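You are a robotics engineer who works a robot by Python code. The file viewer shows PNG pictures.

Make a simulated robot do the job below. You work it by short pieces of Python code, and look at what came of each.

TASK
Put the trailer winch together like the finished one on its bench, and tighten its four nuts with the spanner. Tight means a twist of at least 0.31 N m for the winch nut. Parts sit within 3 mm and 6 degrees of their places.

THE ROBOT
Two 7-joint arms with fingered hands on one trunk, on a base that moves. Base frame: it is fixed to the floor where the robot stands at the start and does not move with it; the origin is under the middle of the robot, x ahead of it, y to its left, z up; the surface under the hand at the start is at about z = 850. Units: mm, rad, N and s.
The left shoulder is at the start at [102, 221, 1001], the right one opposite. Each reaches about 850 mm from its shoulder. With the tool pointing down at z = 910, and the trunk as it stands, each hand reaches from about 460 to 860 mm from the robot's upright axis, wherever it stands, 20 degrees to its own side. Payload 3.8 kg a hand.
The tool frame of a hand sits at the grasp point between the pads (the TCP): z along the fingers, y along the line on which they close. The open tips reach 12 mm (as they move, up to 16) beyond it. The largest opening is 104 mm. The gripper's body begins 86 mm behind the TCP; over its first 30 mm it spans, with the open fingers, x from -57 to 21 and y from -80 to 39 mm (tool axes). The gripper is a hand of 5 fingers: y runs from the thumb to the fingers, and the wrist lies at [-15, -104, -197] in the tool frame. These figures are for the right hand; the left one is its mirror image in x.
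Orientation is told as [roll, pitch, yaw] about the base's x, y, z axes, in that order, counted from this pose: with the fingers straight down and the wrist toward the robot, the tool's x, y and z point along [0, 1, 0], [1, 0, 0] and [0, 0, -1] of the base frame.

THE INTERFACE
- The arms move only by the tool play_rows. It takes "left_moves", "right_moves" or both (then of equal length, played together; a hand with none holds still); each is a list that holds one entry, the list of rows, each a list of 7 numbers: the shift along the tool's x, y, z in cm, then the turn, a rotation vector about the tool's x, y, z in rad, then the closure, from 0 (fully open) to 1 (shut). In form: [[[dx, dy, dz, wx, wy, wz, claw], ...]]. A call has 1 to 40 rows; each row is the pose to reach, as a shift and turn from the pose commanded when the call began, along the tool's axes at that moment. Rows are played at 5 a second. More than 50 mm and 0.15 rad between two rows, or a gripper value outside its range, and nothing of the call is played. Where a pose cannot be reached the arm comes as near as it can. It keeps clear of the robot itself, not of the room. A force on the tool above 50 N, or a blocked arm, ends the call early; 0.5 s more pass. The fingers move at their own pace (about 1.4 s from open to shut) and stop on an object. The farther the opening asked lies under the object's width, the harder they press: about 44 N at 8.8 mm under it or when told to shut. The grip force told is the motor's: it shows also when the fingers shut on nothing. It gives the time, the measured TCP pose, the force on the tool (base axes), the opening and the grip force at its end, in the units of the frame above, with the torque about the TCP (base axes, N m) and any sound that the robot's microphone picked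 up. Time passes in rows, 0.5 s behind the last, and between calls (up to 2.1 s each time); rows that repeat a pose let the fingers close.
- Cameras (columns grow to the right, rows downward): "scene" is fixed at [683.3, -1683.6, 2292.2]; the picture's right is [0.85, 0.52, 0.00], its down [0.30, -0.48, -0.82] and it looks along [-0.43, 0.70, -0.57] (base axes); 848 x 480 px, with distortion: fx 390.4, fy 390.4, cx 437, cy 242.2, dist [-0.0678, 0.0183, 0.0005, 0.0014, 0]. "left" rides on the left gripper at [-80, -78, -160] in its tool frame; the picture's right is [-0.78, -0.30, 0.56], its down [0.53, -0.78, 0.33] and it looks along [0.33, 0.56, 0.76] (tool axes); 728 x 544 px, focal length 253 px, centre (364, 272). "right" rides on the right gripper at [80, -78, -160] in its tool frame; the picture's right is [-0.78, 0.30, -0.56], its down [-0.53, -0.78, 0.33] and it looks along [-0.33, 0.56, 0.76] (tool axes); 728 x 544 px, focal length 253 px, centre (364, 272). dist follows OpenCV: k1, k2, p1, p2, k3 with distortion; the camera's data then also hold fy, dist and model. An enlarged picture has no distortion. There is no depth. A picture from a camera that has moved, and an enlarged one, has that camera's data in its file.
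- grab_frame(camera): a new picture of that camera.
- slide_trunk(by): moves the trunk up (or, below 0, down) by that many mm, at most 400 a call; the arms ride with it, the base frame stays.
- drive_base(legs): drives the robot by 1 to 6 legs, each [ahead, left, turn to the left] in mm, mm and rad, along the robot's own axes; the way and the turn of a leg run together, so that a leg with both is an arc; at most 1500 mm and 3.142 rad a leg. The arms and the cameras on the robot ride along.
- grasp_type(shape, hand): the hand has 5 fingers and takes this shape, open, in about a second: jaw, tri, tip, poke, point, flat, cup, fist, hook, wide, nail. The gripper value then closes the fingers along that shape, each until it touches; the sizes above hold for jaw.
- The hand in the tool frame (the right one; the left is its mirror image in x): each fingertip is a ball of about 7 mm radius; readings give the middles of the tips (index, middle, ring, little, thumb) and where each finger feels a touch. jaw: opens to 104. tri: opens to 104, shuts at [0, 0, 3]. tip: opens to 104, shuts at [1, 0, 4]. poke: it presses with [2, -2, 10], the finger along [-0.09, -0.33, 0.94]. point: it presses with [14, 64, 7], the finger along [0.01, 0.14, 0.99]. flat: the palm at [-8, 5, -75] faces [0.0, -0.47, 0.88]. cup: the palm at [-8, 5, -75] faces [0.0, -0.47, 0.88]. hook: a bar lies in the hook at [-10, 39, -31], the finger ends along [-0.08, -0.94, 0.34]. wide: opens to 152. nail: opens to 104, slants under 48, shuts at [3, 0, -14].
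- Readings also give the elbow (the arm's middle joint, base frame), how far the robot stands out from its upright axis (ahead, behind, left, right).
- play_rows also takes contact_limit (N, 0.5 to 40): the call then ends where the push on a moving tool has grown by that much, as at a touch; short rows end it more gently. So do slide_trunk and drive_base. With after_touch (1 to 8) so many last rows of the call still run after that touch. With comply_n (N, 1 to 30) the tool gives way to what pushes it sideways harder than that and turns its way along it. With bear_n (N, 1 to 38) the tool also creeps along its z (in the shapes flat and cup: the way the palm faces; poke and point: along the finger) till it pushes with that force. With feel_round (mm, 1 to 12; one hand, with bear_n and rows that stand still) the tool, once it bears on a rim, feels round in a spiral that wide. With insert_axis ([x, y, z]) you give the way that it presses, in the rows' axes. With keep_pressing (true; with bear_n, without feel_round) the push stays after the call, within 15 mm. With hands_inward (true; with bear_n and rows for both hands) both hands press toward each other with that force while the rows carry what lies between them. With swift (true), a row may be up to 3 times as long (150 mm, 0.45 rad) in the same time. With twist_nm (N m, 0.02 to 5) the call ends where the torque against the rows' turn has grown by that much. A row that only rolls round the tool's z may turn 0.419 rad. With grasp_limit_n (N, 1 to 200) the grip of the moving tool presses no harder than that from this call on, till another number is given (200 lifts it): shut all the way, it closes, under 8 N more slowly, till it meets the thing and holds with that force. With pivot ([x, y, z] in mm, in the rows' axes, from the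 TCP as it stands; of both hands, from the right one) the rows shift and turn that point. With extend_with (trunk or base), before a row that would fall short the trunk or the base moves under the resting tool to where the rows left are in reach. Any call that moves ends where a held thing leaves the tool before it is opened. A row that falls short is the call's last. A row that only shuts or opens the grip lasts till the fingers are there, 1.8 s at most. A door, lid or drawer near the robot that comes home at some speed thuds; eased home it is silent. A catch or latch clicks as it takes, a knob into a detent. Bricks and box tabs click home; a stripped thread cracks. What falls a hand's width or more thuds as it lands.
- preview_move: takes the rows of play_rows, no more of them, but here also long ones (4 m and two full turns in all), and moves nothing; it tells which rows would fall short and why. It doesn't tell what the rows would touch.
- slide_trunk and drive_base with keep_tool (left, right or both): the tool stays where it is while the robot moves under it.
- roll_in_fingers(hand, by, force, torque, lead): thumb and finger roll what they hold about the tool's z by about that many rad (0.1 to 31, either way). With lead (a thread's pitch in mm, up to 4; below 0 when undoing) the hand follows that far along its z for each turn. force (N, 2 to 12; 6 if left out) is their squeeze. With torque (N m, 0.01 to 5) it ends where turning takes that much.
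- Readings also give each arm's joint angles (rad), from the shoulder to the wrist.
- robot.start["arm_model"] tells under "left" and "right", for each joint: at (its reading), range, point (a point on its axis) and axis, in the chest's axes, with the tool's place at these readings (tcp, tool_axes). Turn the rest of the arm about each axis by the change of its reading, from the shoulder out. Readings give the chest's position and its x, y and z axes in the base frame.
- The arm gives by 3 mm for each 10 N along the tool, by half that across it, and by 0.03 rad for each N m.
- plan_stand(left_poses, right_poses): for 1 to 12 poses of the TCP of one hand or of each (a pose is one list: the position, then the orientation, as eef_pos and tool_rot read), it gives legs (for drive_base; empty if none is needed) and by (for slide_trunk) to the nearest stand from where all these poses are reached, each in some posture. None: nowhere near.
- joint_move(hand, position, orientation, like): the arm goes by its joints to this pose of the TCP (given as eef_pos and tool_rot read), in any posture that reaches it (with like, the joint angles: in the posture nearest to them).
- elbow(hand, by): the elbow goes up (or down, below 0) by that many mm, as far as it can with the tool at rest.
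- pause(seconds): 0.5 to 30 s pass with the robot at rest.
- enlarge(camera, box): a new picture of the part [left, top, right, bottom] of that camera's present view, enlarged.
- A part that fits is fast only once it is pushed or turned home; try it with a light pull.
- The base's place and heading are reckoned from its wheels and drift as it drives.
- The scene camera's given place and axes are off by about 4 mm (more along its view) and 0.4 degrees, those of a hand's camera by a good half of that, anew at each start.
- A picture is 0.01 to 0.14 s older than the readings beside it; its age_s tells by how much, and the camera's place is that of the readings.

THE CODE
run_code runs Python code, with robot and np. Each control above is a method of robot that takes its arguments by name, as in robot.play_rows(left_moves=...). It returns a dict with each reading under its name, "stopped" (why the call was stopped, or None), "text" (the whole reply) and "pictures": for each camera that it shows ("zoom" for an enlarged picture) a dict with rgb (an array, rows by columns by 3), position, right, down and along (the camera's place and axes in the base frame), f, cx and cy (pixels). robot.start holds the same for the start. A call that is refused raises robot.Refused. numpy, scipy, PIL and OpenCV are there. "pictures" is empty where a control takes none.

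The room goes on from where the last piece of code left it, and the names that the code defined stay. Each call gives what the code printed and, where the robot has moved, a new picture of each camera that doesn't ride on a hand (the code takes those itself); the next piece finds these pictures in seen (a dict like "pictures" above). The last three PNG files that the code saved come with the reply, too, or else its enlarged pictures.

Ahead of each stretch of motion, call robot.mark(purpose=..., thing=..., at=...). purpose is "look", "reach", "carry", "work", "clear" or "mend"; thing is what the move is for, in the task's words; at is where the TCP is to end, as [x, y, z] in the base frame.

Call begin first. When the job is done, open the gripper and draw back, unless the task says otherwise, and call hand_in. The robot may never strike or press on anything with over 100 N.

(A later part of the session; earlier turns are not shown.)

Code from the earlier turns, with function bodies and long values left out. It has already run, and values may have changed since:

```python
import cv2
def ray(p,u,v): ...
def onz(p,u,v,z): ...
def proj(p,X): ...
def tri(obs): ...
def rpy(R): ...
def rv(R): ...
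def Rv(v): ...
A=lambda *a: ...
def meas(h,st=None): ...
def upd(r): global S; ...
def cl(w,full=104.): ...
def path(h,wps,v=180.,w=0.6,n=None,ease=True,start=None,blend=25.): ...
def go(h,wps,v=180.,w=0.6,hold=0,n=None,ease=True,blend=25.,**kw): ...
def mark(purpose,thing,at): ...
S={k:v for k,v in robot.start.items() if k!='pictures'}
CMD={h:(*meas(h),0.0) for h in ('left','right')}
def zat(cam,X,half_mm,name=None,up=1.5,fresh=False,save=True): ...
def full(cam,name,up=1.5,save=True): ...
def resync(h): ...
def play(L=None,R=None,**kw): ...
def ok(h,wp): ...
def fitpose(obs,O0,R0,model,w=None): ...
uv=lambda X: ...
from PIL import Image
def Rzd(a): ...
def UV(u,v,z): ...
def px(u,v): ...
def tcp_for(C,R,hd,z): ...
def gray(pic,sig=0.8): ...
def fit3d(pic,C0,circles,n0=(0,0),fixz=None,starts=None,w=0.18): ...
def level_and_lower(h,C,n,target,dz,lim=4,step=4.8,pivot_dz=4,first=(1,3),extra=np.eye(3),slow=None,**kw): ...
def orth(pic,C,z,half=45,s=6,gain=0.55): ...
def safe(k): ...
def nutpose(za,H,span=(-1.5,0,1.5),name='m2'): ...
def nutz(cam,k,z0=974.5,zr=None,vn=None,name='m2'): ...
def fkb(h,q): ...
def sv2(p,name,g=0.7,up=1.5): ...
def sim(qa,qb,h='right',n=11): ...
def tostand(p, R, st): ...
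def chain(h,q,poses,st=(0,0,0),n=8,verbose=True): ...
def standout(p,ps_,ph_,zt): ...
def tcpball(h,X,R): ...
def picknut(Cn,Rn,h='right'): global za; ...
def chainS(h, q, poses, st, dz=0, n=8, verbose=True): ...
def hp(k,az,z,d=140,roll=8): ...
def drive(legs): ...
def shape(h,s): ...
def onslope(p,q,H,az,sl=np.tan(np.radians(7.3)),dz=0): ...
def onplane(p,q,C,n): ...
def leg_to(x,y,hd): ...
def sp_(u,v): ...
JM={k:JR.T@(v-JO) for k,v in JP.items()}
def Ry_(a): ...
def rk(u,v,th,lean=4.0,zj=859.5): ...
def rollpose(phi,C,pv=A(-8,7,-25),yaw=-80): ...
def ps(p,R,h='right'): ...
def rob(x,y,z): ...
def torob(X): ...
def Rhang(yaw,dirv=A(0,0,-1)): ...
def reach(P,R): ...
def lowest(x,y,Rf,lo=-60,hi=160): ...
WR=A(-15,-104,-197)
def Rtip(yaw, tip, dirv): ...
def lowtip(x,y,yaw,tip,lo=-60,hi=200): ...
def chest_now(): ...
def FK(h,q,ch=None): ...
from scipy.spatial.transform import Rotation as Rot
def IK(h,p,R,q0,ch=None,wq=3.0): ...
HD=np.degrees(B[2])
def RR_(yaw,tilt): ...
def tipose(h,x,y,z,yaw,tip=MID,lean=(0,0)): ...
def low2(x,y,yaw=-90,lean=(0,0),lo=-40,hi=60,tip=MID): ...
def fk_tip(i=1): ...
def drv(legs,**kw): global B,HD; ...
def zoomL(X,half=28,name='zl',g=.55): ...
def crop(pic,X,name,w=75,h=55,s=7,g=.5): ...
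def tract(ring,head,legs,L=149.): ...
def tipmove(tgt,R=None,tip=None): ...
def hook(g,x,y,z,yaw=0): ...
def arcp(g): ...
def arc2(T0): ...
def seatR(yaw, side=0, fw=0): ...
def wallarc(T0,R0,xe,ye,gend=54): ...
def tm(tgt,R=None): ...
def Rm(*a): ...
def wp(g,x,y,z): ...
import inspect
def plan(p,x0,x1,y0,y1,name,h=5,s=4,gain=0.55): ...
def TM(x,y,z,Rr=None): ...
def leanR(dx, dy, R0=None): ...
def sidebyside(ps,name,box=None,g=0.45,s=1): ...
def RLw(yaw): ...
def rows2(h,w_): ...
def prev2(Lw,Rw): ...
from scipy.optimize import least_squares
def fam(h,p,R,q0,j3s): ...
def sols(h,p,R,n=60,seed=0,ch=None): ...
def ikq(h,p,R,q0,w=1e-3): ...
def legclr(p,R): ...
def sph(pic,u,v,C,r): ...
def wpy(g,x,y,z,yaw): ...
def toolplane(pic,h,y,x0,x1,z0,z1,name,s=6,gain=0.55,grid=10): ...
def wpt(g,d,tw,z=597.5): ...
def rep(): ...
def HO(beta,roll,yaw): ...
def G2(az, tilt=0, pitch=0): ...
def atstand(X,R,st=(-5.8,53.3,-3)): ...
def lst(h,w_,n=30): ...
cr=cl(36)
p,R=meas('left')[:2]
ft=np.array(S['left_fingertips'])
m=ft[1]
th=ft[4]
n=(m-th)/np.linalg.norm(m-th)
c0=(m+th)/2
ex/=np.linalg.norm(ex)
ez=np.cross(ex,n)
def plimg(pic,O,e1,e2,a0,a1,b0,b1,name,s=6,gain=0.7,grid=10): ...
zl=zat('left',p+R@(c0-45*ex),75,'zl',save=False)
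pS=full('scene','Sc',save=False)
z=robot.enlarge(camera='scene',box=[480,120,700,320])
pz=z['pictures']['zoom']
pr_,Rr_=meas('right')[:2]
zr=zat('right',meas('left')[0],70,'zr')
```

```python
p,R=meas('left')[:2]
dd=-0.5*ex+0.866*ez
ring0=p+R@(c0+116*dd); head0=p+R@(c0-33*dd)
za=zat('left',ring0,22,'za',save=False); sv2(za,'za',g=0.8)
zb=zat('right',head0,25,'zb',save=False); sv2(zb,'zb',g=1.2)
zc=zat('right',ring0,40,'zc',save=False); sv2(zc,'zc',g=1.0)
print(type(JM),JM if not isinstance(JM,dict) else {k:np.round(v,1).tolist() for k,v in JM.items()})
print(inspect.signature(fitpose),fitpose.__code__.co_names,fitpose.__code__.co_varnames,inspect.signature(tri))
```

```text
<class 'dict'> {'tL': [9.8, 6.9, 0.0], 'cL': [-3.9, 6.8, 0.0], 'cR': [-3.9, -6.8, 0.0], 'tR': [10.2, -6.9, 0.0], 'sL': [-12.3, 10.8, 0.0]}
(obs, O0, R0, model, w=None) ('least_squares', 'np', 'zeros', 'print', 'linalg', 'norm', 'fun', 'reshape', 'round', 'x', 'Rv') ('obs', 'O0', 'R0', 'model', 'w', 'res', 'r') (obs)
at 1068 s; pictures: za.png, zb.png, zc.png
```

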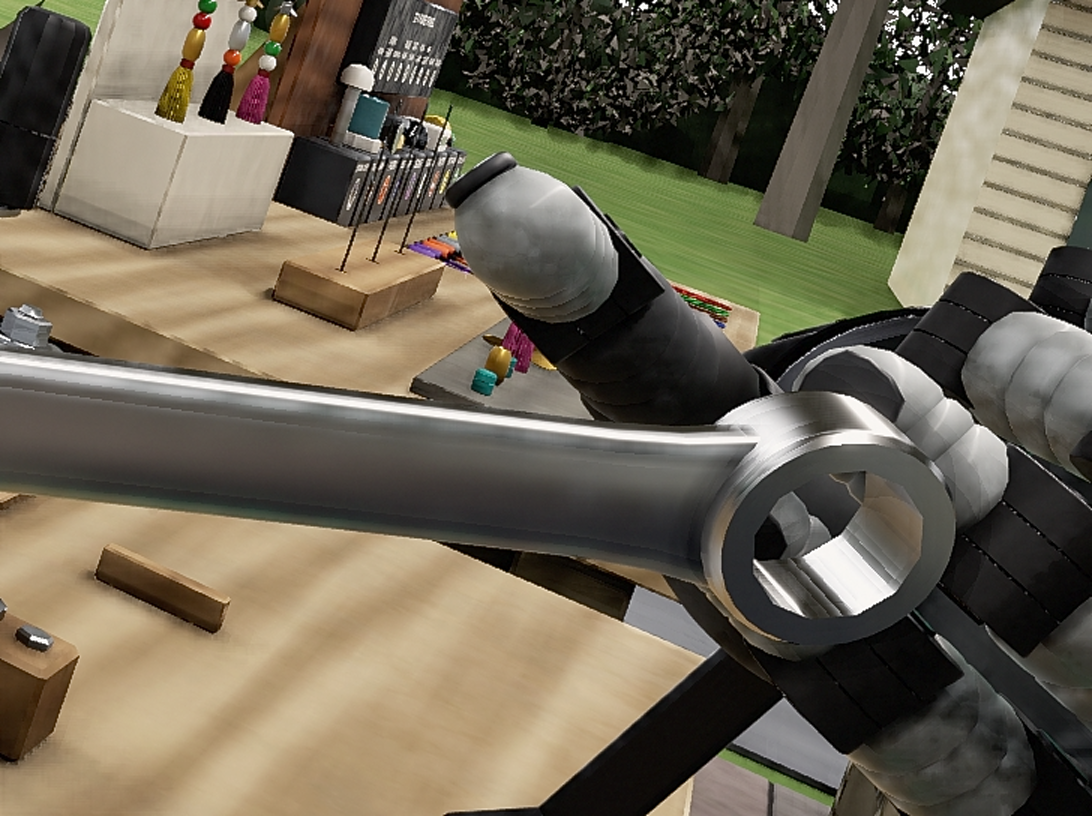

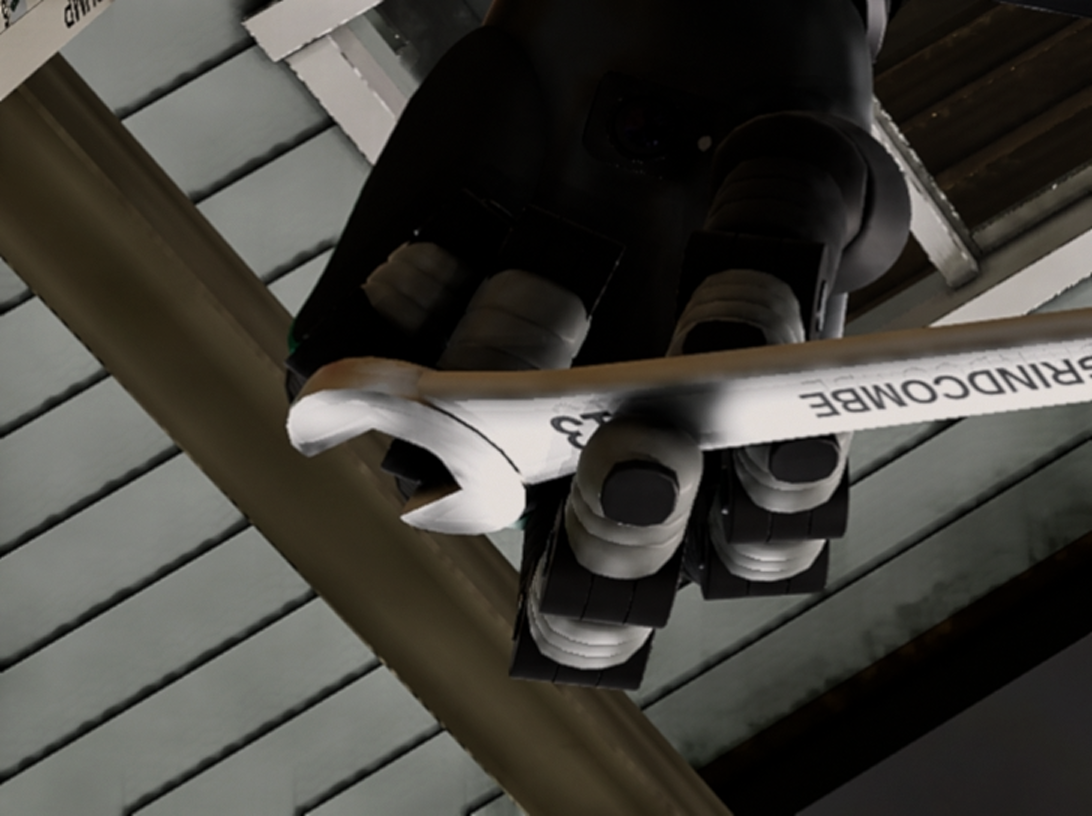

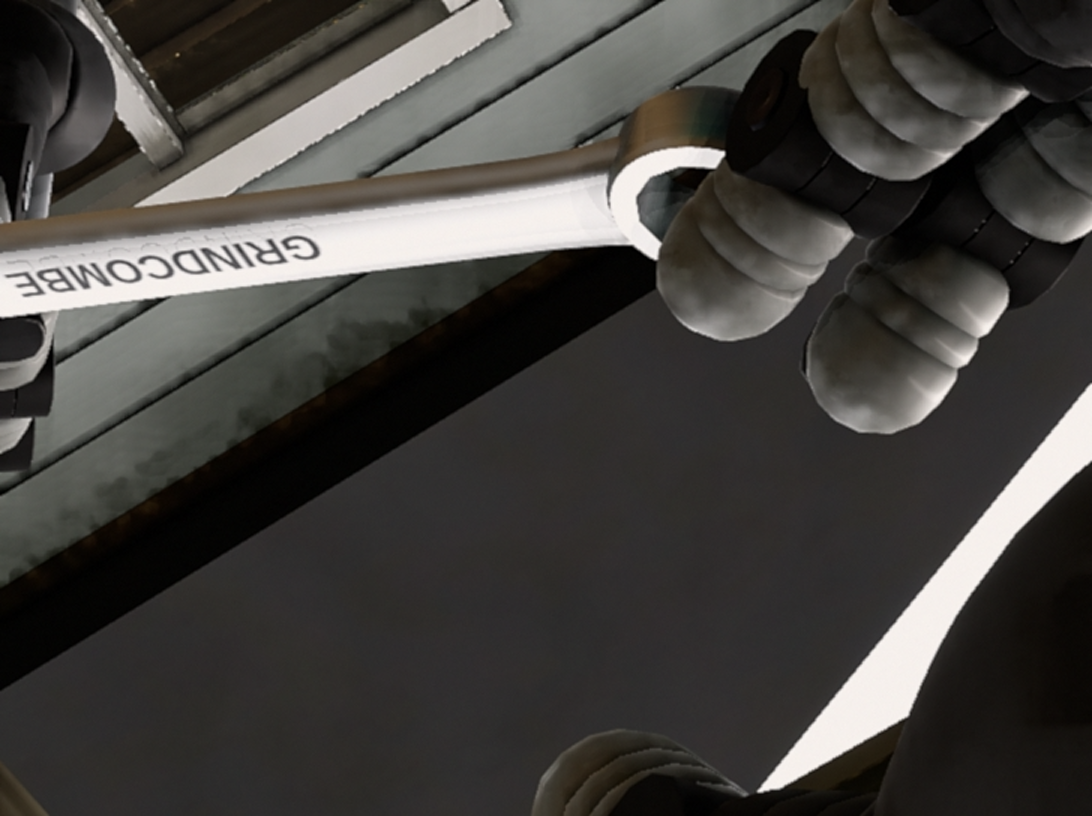

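```python
def rayd(pic,u,v):
    d=ray(pic,u,v); return d[1] if isinstance(d,tuple) else d
def triang(obs):
    M=np.zeros((3,3)); b=np.zeros(3)
    for pic,u,v in obs:
        d=rayd(pic,u,v); o=np.array(pic['position']); Q=np.eye(3)-np.outer(d,d); M+=Q; b+=Q@o
    return np.linalg.solve(M,b)
vx=np.array([(865,472),(900,486),(922,516),(921,555),(897,591),(858,614),(815,619),(779,603),(755,572),(756,532),(783,496),(824,474)])/1.5
nW=R@n
def ringres(x):
    C=x[:3]; Q=Rv(x[3:6])@np.stack([R@dd,np.cross(nW,R@dd),nW],1); r=x[6]
    a=np.radians(30*np.arange(12))*SG+PH
    P=C-4*Q[:,2]+r*(np.cos(a)[:,None]*Q[:,0]+np.sin(a)[:,None]*Q[:,1])
    e=(proj(za,P)-vx).ravel()
    e2=(proj(zc,C+4*Q[:,2])-A(688,208)/1.5).ravel()*0.15
    return np.r_[e,e2,(r-7.5)*3]
best=[]
for SG in (1,-1):
  for PH in np.radians(np.arange(0,360,30)):
    s=least_squares(ringres,np.r_[ring0,0,0,0,7.5])
    if np.linalg.norm(s.x[3:6])<0.9: best.append((round(s.cost,2),SG,PH,s.x))
best.sort(key=lambda t:t[0]+0.01*np.linalg.norm(t[3][3:6]))
for b_ in best[:3]: print(b_[:3],np.degrees(np.linalg.norm(b_[3][3:6])).round(1),b_[3][6].round(2))
x=best[0][3]; C=x[:3]; nS=Rv(x[3:6])@nW
print('ring tool',(R.T@(C-p)).round(1),'n tool',(R.T@nS).round(3),'n pinch',n.round(3),'dist',np.linalg.norm(C-(p+R@c0)))
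d=rayd(zb,408/1.5,463/1.5); o=np.array(zb['position']); Cc=C+2.75*nS
b=d@(o-Cc); cc=(o-Cc)@(o-Cc)-149.5**2
Hd=o+d*(-b+np.sqrt(b*b-cc))-2.75*nS
print('head tool',(R.T@(Hd-p)).round(1)); aS=(Hd-C)/np.linalg.norm(Hd-C); print('a.n',aS@nS,'a tool',(R.T@aS).round(3))
wS=np.cross(nS,aS); P0=p+R@c0-C; print('pinch in spanner frame',P0@aS,P0@wS,P0@nS)
```

```text
(np.float64(12.04), 1, np.float64(4.71238898038469)) 23.2 7.26
(np.float64(12.04), 1, np.float64(4.1887902047863905)) 31.7 7.26
(np.float64(12.04), 1, np.float64(5.235987755982989)) 43.1 7.26
ring tool [-68.3 -41.   67.8] n tool [0.19  0.747 0.637] n pinch [0.428 0.834 0.349] dist 106.93698741312369
head tool [ 32.9  15.7 -26.4]
a.n 0.01059584683345767 a tool [ 0.677  0.379 -0.63 ]
pinch in spanner frame 106.83173239373835 0.1312130511158349 5.873331944453129
at 1068 s; pictures: none, as the robot has not moved
```

```python
aT=R.T@aS; nT=R.T@nS; nT=nT-aT*(nT@aT); nT/=np.linalg.norm(nT); CT=R.T@(C-p)
FT=np.stack([aT,np.cross(nT,aT),nT],1)      # spanner frame in the left tool: a (to jaw), w, n (text side)
def hoposes(inc,yaw,ctr,roll=0):
    i=np.radians(inc); a=A(0,np.cos(i),np.sin(i)); n_=Rv(a*np.radians(roll))@A(0,-np.sin(i),np.cos(i))
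    Fw=Rzd(HD+yaw)@np.stack([a,np.cross(n_,a),n_],1)
    RLh=Fw@FT.T; Cw=rob(*ctr)-75*Fw[:,0]; pL_=Cw-RLh@CT
    RRh=np.stack([Fw[:,0],np.cross(-Fw[:,2],Fw[:,0]),-Fw[:,2]],1); pR_=Cw+30*Fw[:,0]-10.5*Fw[:,2]
    return pL_,RLh,pR_,RRh
for inc,yaw,roll in ((45,0,0),(45,0,15),(55,0,0),(45,-15,0),(35,0,0)):
    pL_,RLh,pR_,RRh=hoposes(inc,yaw,(460,10,1060),roll)
    Rm_=Rot.from_matrix([CMD['right'][1],RRh]).mean().as_matrix()
    Lw=[(0.5*(pL_+CMD['left'][0])+Rzd(HD)@A(0,30,0),Rot.from_matrix([CMD['left'][1],RLh]).mean().as_matrix(),1.0),(pL_,RLh,1.0),(pL_,RLh,1.0)]
    Rw=[(rob(420,-190,1080),Rm_,cr),(pR_-55*RRh[:,2],RRh,cr),(pR_,RRh,cr)]
    print(inc,yaw,roll,np.degrees(np.linalg.norm(rv(CMD['right'][1].T@RRh))).round(),np.degrees(np.linalg.norm(rv(CMD['left'][1].T@RLh))).round(),torob(pL_).round(),torob(pL_+RLh@A(15,-104,-197)).round(),torob(pR_+RRh@WR).round(),prev2(Lw,Rw)[:200])
```

```text
45 0 0 176.0 92.0 [ 457.   31. 1080.] [ 439.  241. 1005.] [ 356. -164. 1149.] every row is in reach
45 0 15 169.0 85.0 [ 457.   31. 1081.] [ 388.  232. 1014.] [ 408. -179. 1164.] every row is in reach
55 0 0 172.0 93.0 [ 457.   28. 1084.] [ 439.  247. 1046.] [ 356. -177. 1118.] every row is in reach
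45 -15 0 173.0 90.0 [ 462.   32. 1080.] [ 500.  238. 1005.] [ 314. -131. 1149.] right hand would fall short: row 2 (row 2: joint 2, 5 at its end (1 is at the shoulder); short by 60.0 mm and 0.611 rad; another posture of the arm reaches the last pose; with extend_with the robot lo
35 0 0 180.0 93.0 [ 457.   35. 1076.] [439. 228. 966.] [ 356. -146. 1178.] right hand would fall short: row 2, 3 (row 2: joint 1, 4, 7 at its end (1 is at the shoulder); short by 142.0 mm and 1.553 rad; another posture of the arm reaches the last pose; with extend_with the r
at 1068 s; pictures: scene
```

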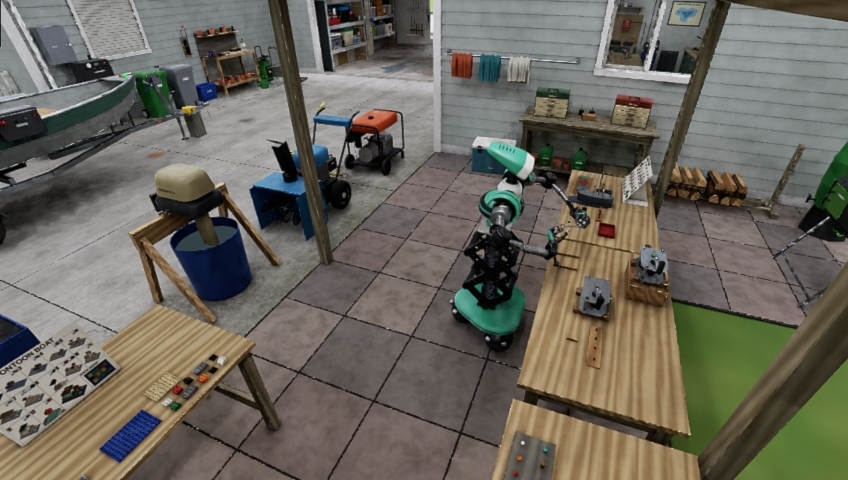

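```python
pL_,RLh,pR_,RRh=hoposes(45,0,(460,10,1060),8)
for nm,w_ in (('HO',(pR_,RRh)),('rake0',atstand(UV(500,-105,866),G2(10,90))),('rake28',atstand(UV(500,-128,866),G2(38,90))),('C0',atstand((474,-113,977),G2(20,90))),('C1',atstand((482,-20,977),G2(-30,90)))):
    print(nm); lst('right',w_,24)
```

```text
HO
   [ 165. -221.  916.] [ 0.44  0.01 -0.16  2.16  0.61 -1.69  0.73]
   [ 180. -315.  940.] [ 0.53  0.35 -0.33  2.16  0.83 -1.48  0.96]
   [ 200. -408. 1017.] [ 0.77  0.74 -0.65  2.16  1.04 -1.16  1.21]
   [ 212. -450. 1104.] [ 1.18  0.97 -1.11  2.16  1.16 -0.87  1.38]
   [ 220. -397. 1337.] [-0.65  2.45  0.59  2.16  0.91 -0.12  2.24]
   [ 186. -344.  957.] [ 0.58  0.46 -0.4   2.16 -2.25  1.39 -2.1 ]
   [ 191. -370.  976.] [ 0.64  0.57 -0.48  2.16 -2.19  1.31 -2.04]
   [ 209. -441. 1077.] [ 1.03  0.91 -0.94  2.16 -2.02  0.96 -1.81]
   [ 211. -446. 1092.] [ 1.11  0.94 -1.04  2.16 -2.    0.91 -1.79]
   [ 212. -450. 1106.] [ 1.2   0.97 -1.12  2.16 -1.98  0.87 -1.76]
   [ 214. -454. 1123.] [ 1.3   0.99 -1.24  2.16 -1.96  0.81 -1.73]
rake0
   [ 320. -230. 1094.] [ 1.37  0.12 -1.51  1.26  0.85 -2.01  2.41]
   [ 320. -230. 1094.] [ 1.37  0.12 -1.51  1.26  0.85 -2.01  2.41]
   [ 320. -230. 1094.] [ 1.37  0.12 -1.51  1.26  0.85 -2.01  2.41]
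   [ 321. -230. 1096.] [ 1.38  0.12 -1.52  1.26  0.87 -2.    2.41]
   [ 327. -230. 1120.] [ 1.47  0.12 -1.65  1.26  1.02 -1.93  2.47]
   [ 320. -230. 1094.] [ 1.37  0.12 -1.51  1.26 -2.29  2.01 -0.73]
   [ 320. -230. 1094.] [ 1.37  0.12 -1.51  1.26 -2.29  2.01 -0.73]
   [ 330. -228. 1135.] [ 1.53  0.11 -1.74  1.26 -2.03  1.88 -0.65]
   [ 333. -210. 1188.] [ 1.74  0.04 -2.03  1.26 -1.72  1.69 -0.58]
rake28
   [ 161. -110.  940.] [ 0.47 -0.37 -0.35  1.58 -0.83 -1.75  1.01]
   [ 158. -104.  942.] [ 0.46 -0.39 -0.33  1.58 -0.86 -1.73  1.  ]
   [ 216. -204.  948.] [ 0.67 -0.01 -0.68  1.58 -0.33 -1.95  1.34]
   [ 266. -265.  999.] [ 0.94  0.23 -1.04  1.58  0.17 -1.98  1.68]
   [ 292. -288. 1046.] [ 1.15  0.31 -1.29  1.58  0.46 -1.92  1.88]
   [ 186. -155.  937.] [ 0.55 -0.19 -0.5   1.58  2.53  1.86 -1.99]
   [ 158. -103.  942.] [ 0.46 -0.4  -0.32  1.58  2.27  1.73 -2.15]
   [ 285. -282. 1031.] [ 1.09  0.29 -1.21  1.58 -2.76  1.94 -1.31]
   [ 314. -296. 1102.] [ 1.39  0.35 -1.57  1.58 -2.4   1.8  -1.08]
C0
   [ 304. -353. 1187.] [ 1.7   0.55 -1.62  1.81  1.13 -2.01  2.33]
   [ 304. -353. 1187.] [ 1.7   0.55 -1.62  1.81  1.13 -2.01  2.33]
   [ 304. -353. 1187.] [ 1.7   0.55 -1.62  1.81  1.13 -2.01  2.33]
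   [ 304. -353. 1187.] [ 1.7   0.55 -1.62  1.81 -2.01  2.01 -0.81]
   [ 304. -353. 1187.] [ 1.7   0.55 -1.62  1.81 -2.01  2.01 -0.81]
   [ 304. -353. 1187.] [ 1.7   0.55 -1.62  1.81 -2.01  2.01 -0.81]
   [ 304. -353. 1196.] [ 1.74  0.55 -1.67  1.81 -1.97  1.98 -0.79]
C1
   [ 322. -194. 1257.] [ 1.99 -0.02 -2.1   1.11  2.02 -1.91  3.  ]
   [ 322. -194. 1257.] [ 1.99 -0.02 -2.1   1.11  2.02 -1.91  3.  ]
   [ 322. -194. 1257.] [ 1.99 -0.02 -2.1   1.11  2.02 -1.91  3.  ]
   [ 322. -194. 1257.] [ 1.99 -0.02 -2.1   1.11  2.02 -1.91  3.  ]
   [ 329. -206. 1232.] [ 1.88  0.03 -1.92  1.11 -1.29  2.01 -0.1 ]
   [ 329. -206. 1232.] [ 1.88  0.03 -1.92  1.11 -1.29  2.01 -0.1 ]
   [ 329. -206. 1232.] [ 1.88  0.03 -1.93  1.11 -1.29  2.01 -0.1 ]
   [ 329. -206. 1232.] [ 1.88  0.03 -1.93  1.11 -1.28  2.01 -0.1 ]
at 1068 s; pictures: none, as the robot has not moved
```

```python
HPR=np.array([[0,25,-10],[0,-25,-10],[0,45,-50],[-55,35,-60],[20,35,-90],[80,-78,-160],[0,-60,-80],[-15,-104,-197]],float)
def simq(h,seq,q):
    out=[]
    for p_,R_,c_ in seq:
        q=ikq(h,p_,R_,q,w=3e-3); a,b,_=FK(h,q); out.append((q,np.linalg.norm(a-p_)))
    return out
cr=cl(34)
pL_,RLh,pR_,RRh=hoposes(45,0,(460,10,1060),8)
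Rm_=Rot.from_matrix([CMD['right'][1],RRh]).mean().as_matrix()
Lw=[(0.5*(pL_+CMD['left'][0])+Rzd(HD)@A(0,25,0),Rot.from_matrix([CMD['left'][1],RLh]).mean().as_matrix(),1.0),(pL_,RLh,1.0)]
Rw=[(rob(410,-190,1090),Rm_,cr),(pR_-60*RRh[:,2],RRh,cr)]
Rs=path('right',Rw,v=200,w=0.6); Ls=path('left',Lw,n=len(Rs)); print(len(Rs))
print(robot.preview_move(left_moves=rows2('left',Ls),right_moves=rows2('right',Rs))['text'].split('\n')[0])
sq=simq('right',Rs,np.array(S['right_joint angles']))
for i in range(0,len(Rs),3):
    P_=Rs[i][0]+HPR@Rs[i][1].T; sp=np.array([Ls[i][0]+Ls[i][1]@(CT+aT*t) for t in (0,30,60,90)])
    print(i,sq[i][0].round(2),round(sq[i][1],1),'clear',np.linalg.norm(P_[:,None]-sp[None],axis=2).min().round(),'zmin',P_[:,2].min().round(),(Rzd(HD).T@Rs[i][1][:,0]).round(2))
print(sq[-1])
```

```text
28
every row is in reach
0 [-0.97  1.7   0.6   2.09 -2.86 -1.03  2.08] 0.0 clear 56.0 zmin 962.0 [ 0.43  0.11 -0.9 ]
3 [-0.71  1.84  0.34  2.   -2.86 -1.14  1.83] 0.0 clear 73.0 zmin 987.0 [ 0.65  0.07 -0.76]
6 [-0.58  2.02  0.2   1.91 -2.86 -1.22  1.53] 0.0 clear 98.0 zmin 1006.0 [ 0.85  0.06 -0.52]
9 [-0.48  2.17  0.1   1.85 -2.86 -1.25  1.22] 0.0 clear 125.0 zmin 1017.0 [ 0.97  0.1  -0.23]
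12 [-0.39  2.3   0.    1.83 -2.86 -1.22  0.92] 0.0 clear 153.0 zmin 1035.0 [0.98 0.18 0.07]
15 [-0.35  2.4   0.02  1.87 -2.86 -1.06  0.66] 0.0 clear 144.0 zmin 1034.0 [0.89 0.29 0.35]
18 [-0.33  2.46  0.09  1.94 -2.86 -0.83  0.43] 0.0 clear 118.0 zmin 1033.0 [0.71 0.41 0.57]
21 [-0.32  2.5   0.17  2.02 -2.86 -0.57  0.21] 0.0 clear 95.0 zmin 1041.0 [0.46 0.54 0.7 ]
24 [-0.34  2.52  0.28  2.1  -2.86 -0.28 -0.04] 0.0 clear 76.0 zmin 1053.0 [0.17 0.65 0.74]
27 [-0.38  2.51  0.37  2.14 -2.86 -0.11 -0.2 ] 0.0 clear 65.0 zmin 1063.0 [-0.    0.71  0.71]
(array([-0.384,  2.506,  0.366,  2.139, -2.862, -0.109, -0.198]), np.float64(1.2120474202922114e-05))
at 1068 s; pictures: scene
```

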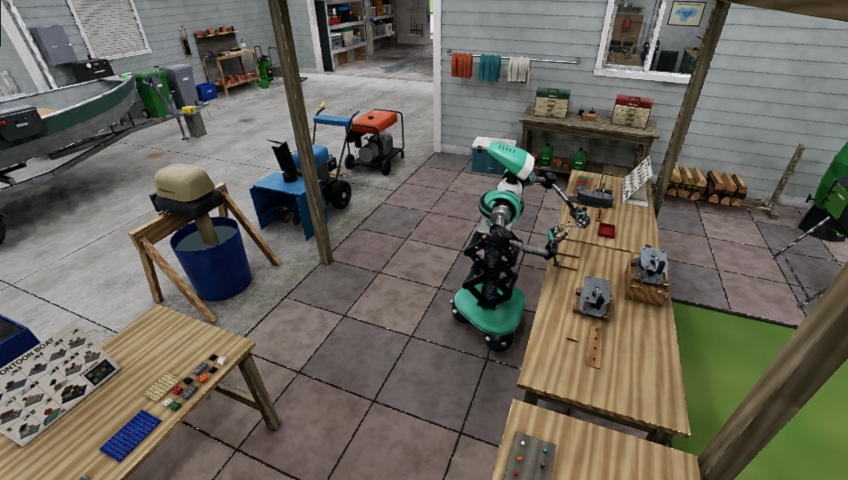

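```python
qR=np.array(S['right_joint angles'])
def sweep(h,q0,q1,sp,n=12):
    for t in np.linspace(0,1,n+1):
        q=q0+(q1-q0)*t; a,b,pts=FK(h,q); P_=a+HPR@b.T
        UVs=np.array([uv(x) for x in P_])
        dw=np.hypot(np.maximum(527-UVs[:,0],0),np.maximum(UVs[:,1]-10,0)); dw=np.hypot(dw,np.maximum(P_[:,2]-980,0))
        print(round(t,2),torob(a).round(),'spanner',np.linalg.norm(P_[:,None]-sp[None],axis=2).min().round(),'zmin',P_[:,2].min().round(),'winch',dw.min().round())
spN=np.array([pL_+RLh@(CT+aT*t) for t in (0,30,60,90,120,150)])
pstart=rob(400,-200,1110)
q0=ikq('right',pstart,CMD['right'][1],qR,w=3e-3); print(q0.round(2))
ppre=pR_-130*RRh[:,2]
q1=ikq('right',ppre,RRh,A(0.77,0.74,-0.65,2.16,1.04,-1.16,1.21)); print(q1.round(2),torob(ppre))
sweep('right',q0,q1,spN)
```

```text
[-0.18  1.93 -0.23  2.02 -2.63 -1.29  2.01]
[ 0.88  0.87 -0.4   2.07  1.39 -1.31  1.05] [ 476.631 -105.497 1111.857]
0.0 [ 400. -200. 1110.] spanner 194.0 zmin 999.0 winch 159.0
0.08 [ 445. -236. 1186.] spanner 241.0 zmin 1029.0 winch 150.0
0.17 [ 479. -297. 1243.] spanner 284.0 zmin 1059.0 winch 148.0
0.25 [ 501. -370. 1272.] spanner 311.0 zmin 1087.0 winch 153.0
0.33 [ 517. -439. 1269.] spanner 319.0 zmin 1108.0 winch 161.0
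0.42 [ 531. -491. 1239.] spanner 324.0 zmin 1119.0 winch 168.0
0.5 [ 544. -514. 1188.] spanner 322.0 zmin 1131.0 winch 176.0
0.58 [ 559. -501. 1132.] spanner 312.0 zmin 1116.0 winch 136.0
0.67 [ 571. -454. 1083.] spanner 296.0 zmin 1074.0 winch 94.0
0.75 [ 574. -378. 1052.] spanner 281.0 zmin 1051.0 winch 72.0
0.83 [ 562. -285. 1047.] spanner 250.0 zmin 1052.0 winch 106.0
0.92 [ 530. -189. 1068.] spanner 168.0 zmin 1076.0 winch 148.0
1.0 [ 477. -105. 1112.] spanner 132.0 zmin 1112.0 winch 236.0
at 1068 s; pictures: none, as the robot has not moved
```

```python
pL_,RLh,pR_,RRh=hoposes(45,0,(460,60,1060),8)
Lw=[(0.5*(pL_+CMD['left'][0])+Rzd(HD)@A(0,15,0),Rot.from_matrix([CMD['left'][1],RLh]).mean().as_matrix(),1.0),(pL_,RLh,1.0)]
Rq=Rot.from_matrix([CMD['right'][1],CMD['right'][1],Rm_]).mean().as_matrix()
Rw=[(rob(410,-280,1130),Rq,cr)]
Ls=path('left',Lw,v=150,w=0.5); Rs=path('right',Rw,n=len(Ls)); print(len(Ls))
t=robot.preview_move(left_moves=rows2('left',Ls),right_moves=rows2('right',Rs))['text'].split('\n')[0]; print(t)
if t.startswith('every'):
    mark('mend','spanner',pL_)
    play(L=Ls,R=Rs)
    print(S['stopped'],S['left_gripper_force'],S['left_fingertips'],S['left_touch'],S['right_joint angles'],'heard' in S['text'])
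    qR=np.array(S['right_joint angles'])
    ppre=rob(470,-260,1170)
    q1=ikq('right',ppre,RRh,A(0.77,0.74,-0.5,2.1,1.2,-1.3,1.1)); print(q1.round(2))
    spN=np.array([pL_+RLh@(CT+aT*t) for t in (0,30,60,90,120,150)])
    sweep('right',qR,q1,spN,8)
    pL=full('left','L')
```

```text
18
every row is in reach
None 20.3 [[-8.3, 0.1, 1.7], [9.3, 8.9, 5.5], [24.5, -4.3, -66.1], [36.6, -5.5, -70.5], [1.8, -2.7, 1.0]] [None, [9.3, 6.4, 4.1], [31.1, 23.3, -31.3], None, [2.1, -0.8, 4.4]] [-0.309, 2.122, -0.204, 1.688, -2.681, -1.639, 1.667] False
[ 0.79  0.96  0.02  1.84  1.64 -1.59  0.73]
0.0 [ 409. -280. 1131.] spanner 308.0 zmin 1056.0 winch 118.0
0.12 [ 458. -341. 1276.] spanner 383.0 zmin 1122.0 winch 156.0
0.25 [ 458. -471. 1365.] spanner 501.0 zmin 1153.0 winch 202.0
0.38 [ 434. -610. 1356.] spanner 528.0 zmin 1171.0 winch 221.0
0.5 [ 426. -690. 1263.] spanner 525.0 zmin 1188.0 winch 216.0
0.62 [ 452. -674. 1146.] spanner 522.0 zmin 1136.0 winch 189.0
0.75 [ 495. -564. 1073.] spanner 477.0 zmin 1077.0 winch 116.0
0.88 [ 513. -404. 1084.] spanner 414.0 zmin 1091.0 winch 112.0
1.0 [ 470. -260. 1170.] spanner 321.0 zmin 1170.0 winch 197.0
at 1072 s; pictures: scene, L.png
```

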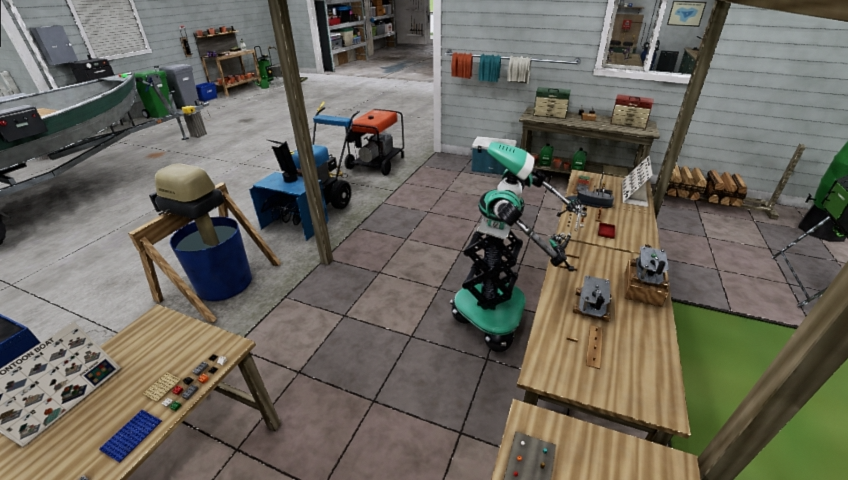

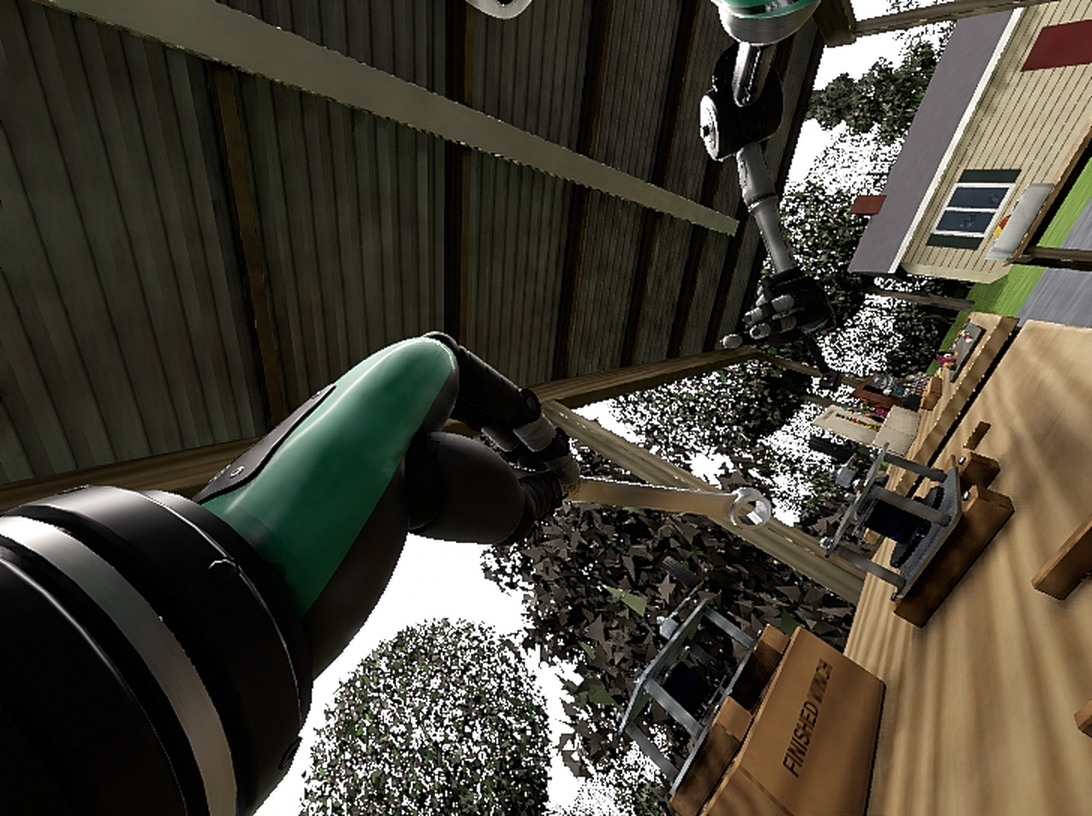

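```python
mark('mend','spanner',ppre)
try:
    r=robot.joint_move(hand='right',position=[float(x) for x in ppre],orientation=[float(x) for x in rpy(RRh)],like=[float(x) for x in q1]); upd(r); resync('right')
    print(S['stopped'],S['right_joint angles'],torob(S['right_elbow']),torob(S['right_eef_pos']),S['left_fingertips'],'heard' in S['text'])
except robot.Refused as e: print('refused',e)
```

```text
None [0.904, 1.306, -0.311, 1.845, 1.916, -1.288, 0.672] [ 121.309 -500.597 1141.6  ] [ 469.135 -260.388 1170.5  ] [[-8.3, 0.1, 1.7], [9.3, 8.9, 5.5], [24.5, -4.3, -66.1], [36.6, -5.5, -70.5], [1.8, -2.7, 1.0]] False
at 1078 s; pictures: scene
```

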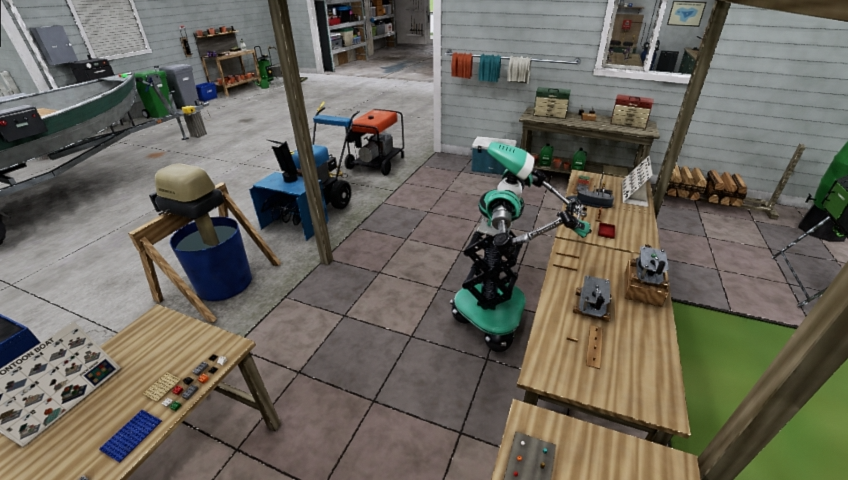

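```python
shape('right','nail'); CMD['right']=(CMD['right'][0],CMD['right'][1],0.0)
cr=cl(30)
w_=[(pR_-45*RRh[:,2],RRh,cr)]
assert ok('right',path('right',w_,v=180))
mark('reach','spanner',pR_)
go('right',w_,v=180)
print(S['stopped'],S['right_joint angles'],S['right_fingertips'],S['right_gripper_width'],S['left_fingertips'])
p,R=meas('left')[:2]
ring0=p+R@CT
za=zat('left',ring0+20*R@aT,40,'za',save=False); sv2(za,'za',g=0.8)
zb=zat('right',ring0+15*R@aT,35,'zb',save=False); sv2(zb,'zb',g=0.8)
zc=zat('right',ring0+135*R@aT,35,'zc',save=False); sv2(zc,'zc',g=0.8)
```

```text
None [0.995, 0.761, -0.803, 2.124, 1.093, -1.133, 1.316] [[1.7, 22.4, -14.2], [-9.1, -4.8, -47.4], [-24.8, -7.0, -56.4], [-37.3, -7.2, -61.6], [1.5, -23.6, -14.6]] 32.7 [[-7.9, -1.0, 1.4], [9.3, 8.9, 5.5], [24.5, -4.3, -66.1], [36.6, -5.5, -70.5], [1.8, -2.7, 1.0]]
at 1082 s; pictures: scene, za.png, zb.png, zc.png
```

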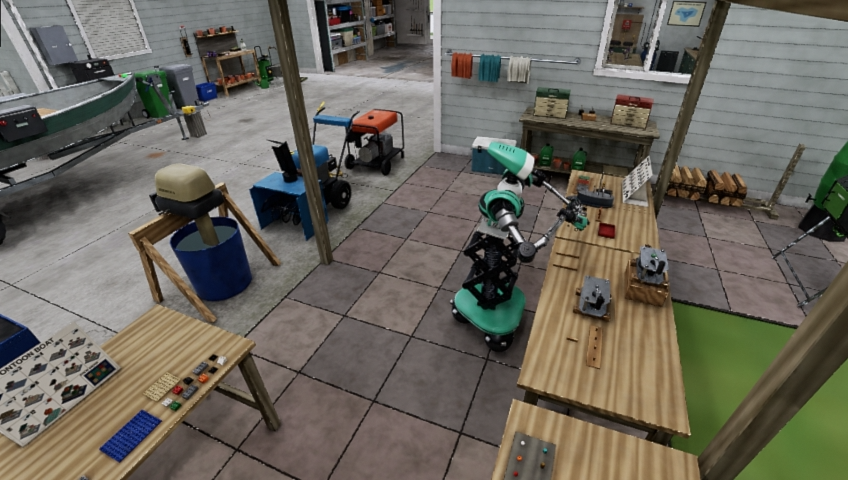

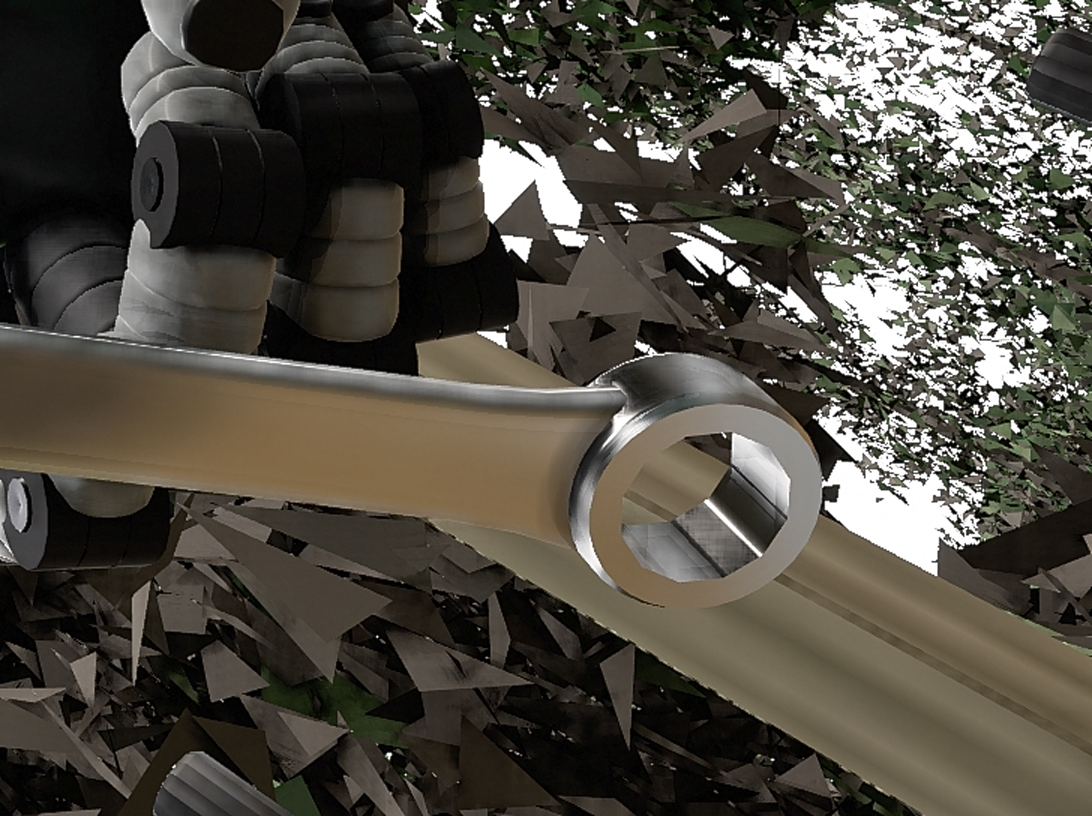

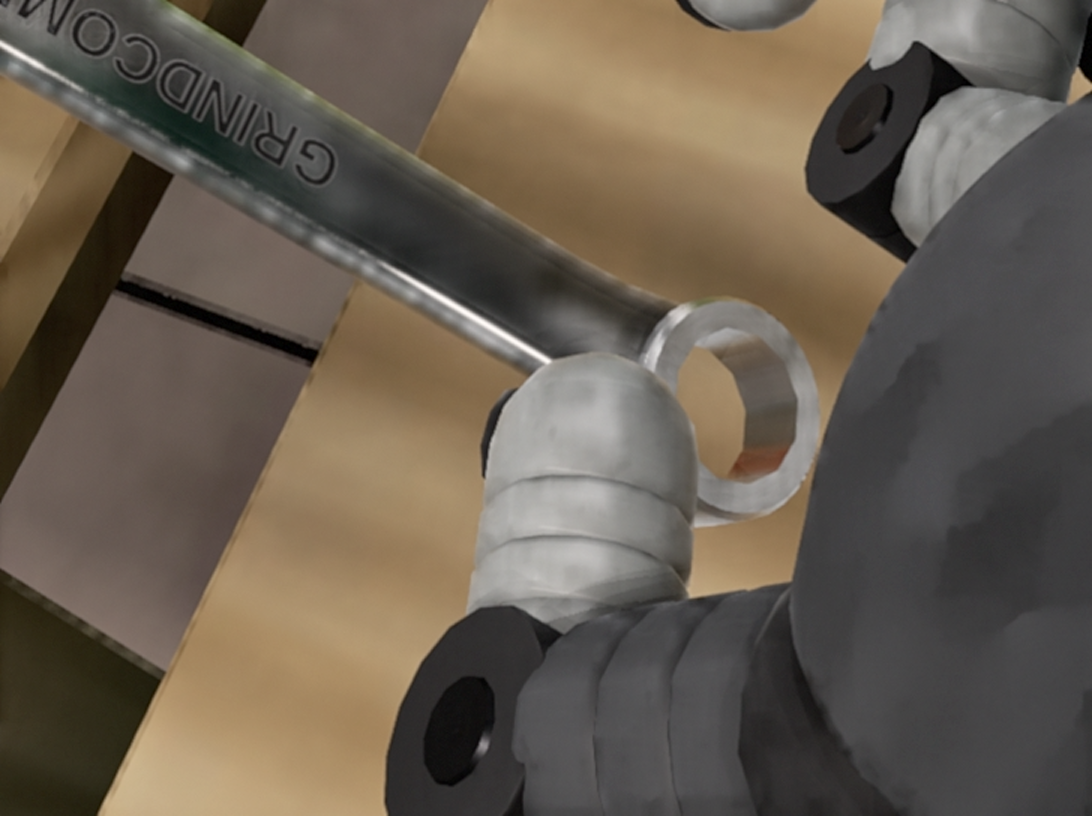

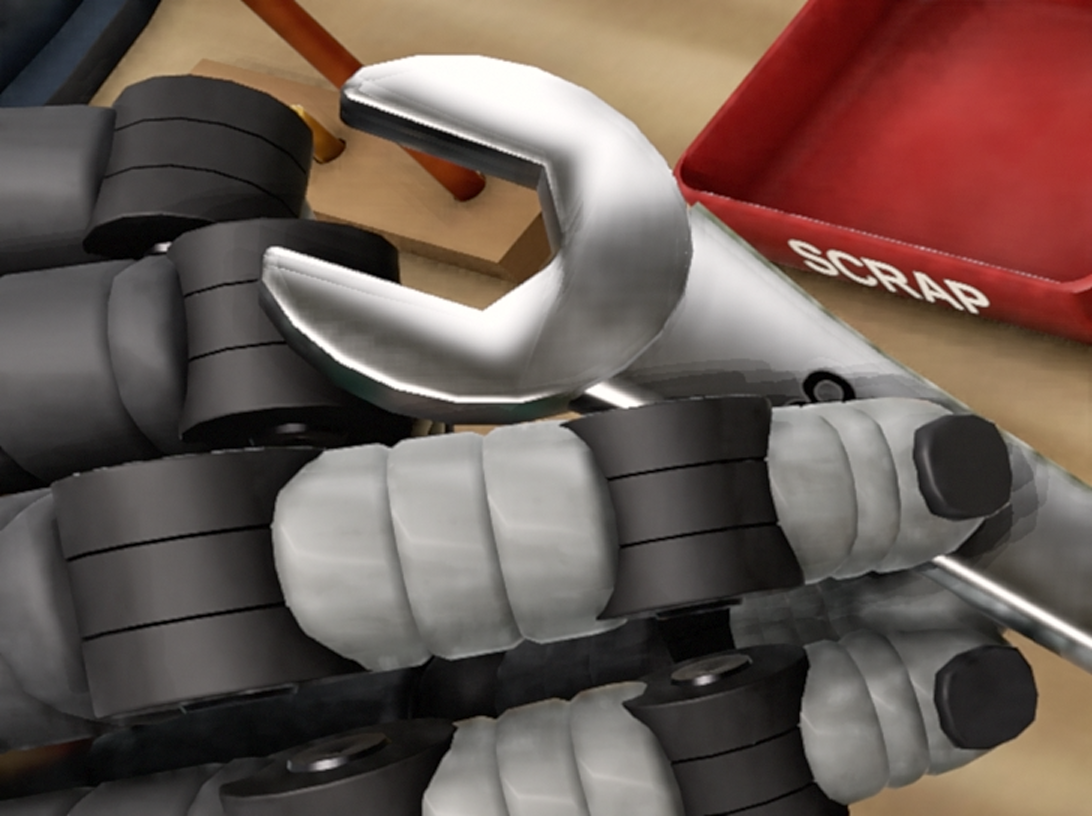

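```python
c15,s15=np.cos(np.radians(15)),np.sin(np.radians(15))
SM={k:np.array(v,float) for k,v in JM.items()}
SM['ringT']=A(-149.5*c15,149.5*s15,1.25); SM['ringB']=A(-149.5*c15,149.5*s15,-6.75)
def fitsp(obs,O0,R0,ws=None):
    def f(x):
        Q=Rv(x[3:])@R0; O=O0+x[:3]
        return np.concatenate([(proj(pic,O+Q@SM[k]).ravel()-A(u,v)/1.5)*(w if w else 1) for pic,k,u,v,w in obs])
    s=least_squares(f,np.zeros(6)); print('res',s.fun.round(1))
    return O0+s.x[:3],Rv(s.x[3:])@R0
Fw=R@FT; R0=Fw@Rzd(15); O0=ring0+149.5*Fw[:,0]
obs=[(zc,'tL',268,250,1),(zc,'cL',484,311,1),(zc,'cR',546,164,1),(zc,'tR',346,88,1),(zb,'ringT',736,406,1)]
pr_,Rr_=meas('right')[:2]
def show_sp(O,Q,h='right'):
    p_,R_=meas(h)[:2]; a=Q@A(c15,-s15,0); C_=O+Q@A(-149.5*c15,149.5*s15,-2.75)
    print('ring mid',(R_.T@(C_-p_)).round(1),'jaw',(R_.T@(O-p_)).round(1),'a',(R_.T@a).round(3),'n',(R_.T@Q[:,2]).round(3))
    return C_,a
O1,Q1=fitsp(obs,O0,R0); show_sp(O1,Q1)
O2,Q2=fitsp(obs+[(za,'ringB',706,507,1)],O0,R0); show_sp(O2,Q2)
print('left pinch in right tool',(Rr_.T@(p+R@A(5.5,3.1,3.3)-pr_)).round(1))
```

```text
res [ 4.  -0.9 -0.1  0.5 -0.6 -1.6 -3.5  1.4  0.   0.6]
ring mid [-31.6   2.4  28. ] jaw [117.9   1.3  25.1] a [ 1.    -0.007 -0.001] n [-0.001 -0.031 -1.   ]
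res [ 3.7 -2.3  0.2  0.1 -0.6 -0.  -3.6  1.9  0.9  3.3 -1.9  1.9]
ring mid [-31.7   1.8  27.8] jaw [117.8   1.1  24.5] a [ 1.    -0.005 -0.004] n [-0.003  0.016 -1.   ]
left pinch in right tool [77.9 -2.2 28.8]
at 1082 s; pictures: none, as the robot has not moved
```

```python
ftR=np.array(S['right_fingertips'])
zt=zat('right',pr_+Rr_@A(1.5,0,-12),32,'zt',save=False); sv2(zt,'zt',g=0.6)
zu=zat('left',pr_+Rr_@A(1.5,0,-12),34,'zu',save=False); sv2(zu,'zu',g=0.6)
for pic in (zt,zu): print([ (proj(pic,pr_+Rr_@ftR[i]).ravel()*1.5).round() for i in (0,4)], (Rr_.T@(np.array(pic['position'])-pr_)).round())
```

```text
[array([609., 153.]), array([448., 657.])] [  81.  -79. -160.]
[array([464., 603.]), array([565., 209.])] [ 95. -90. 209.]
at 1082 s; pictures: zt.png, zu.png
```

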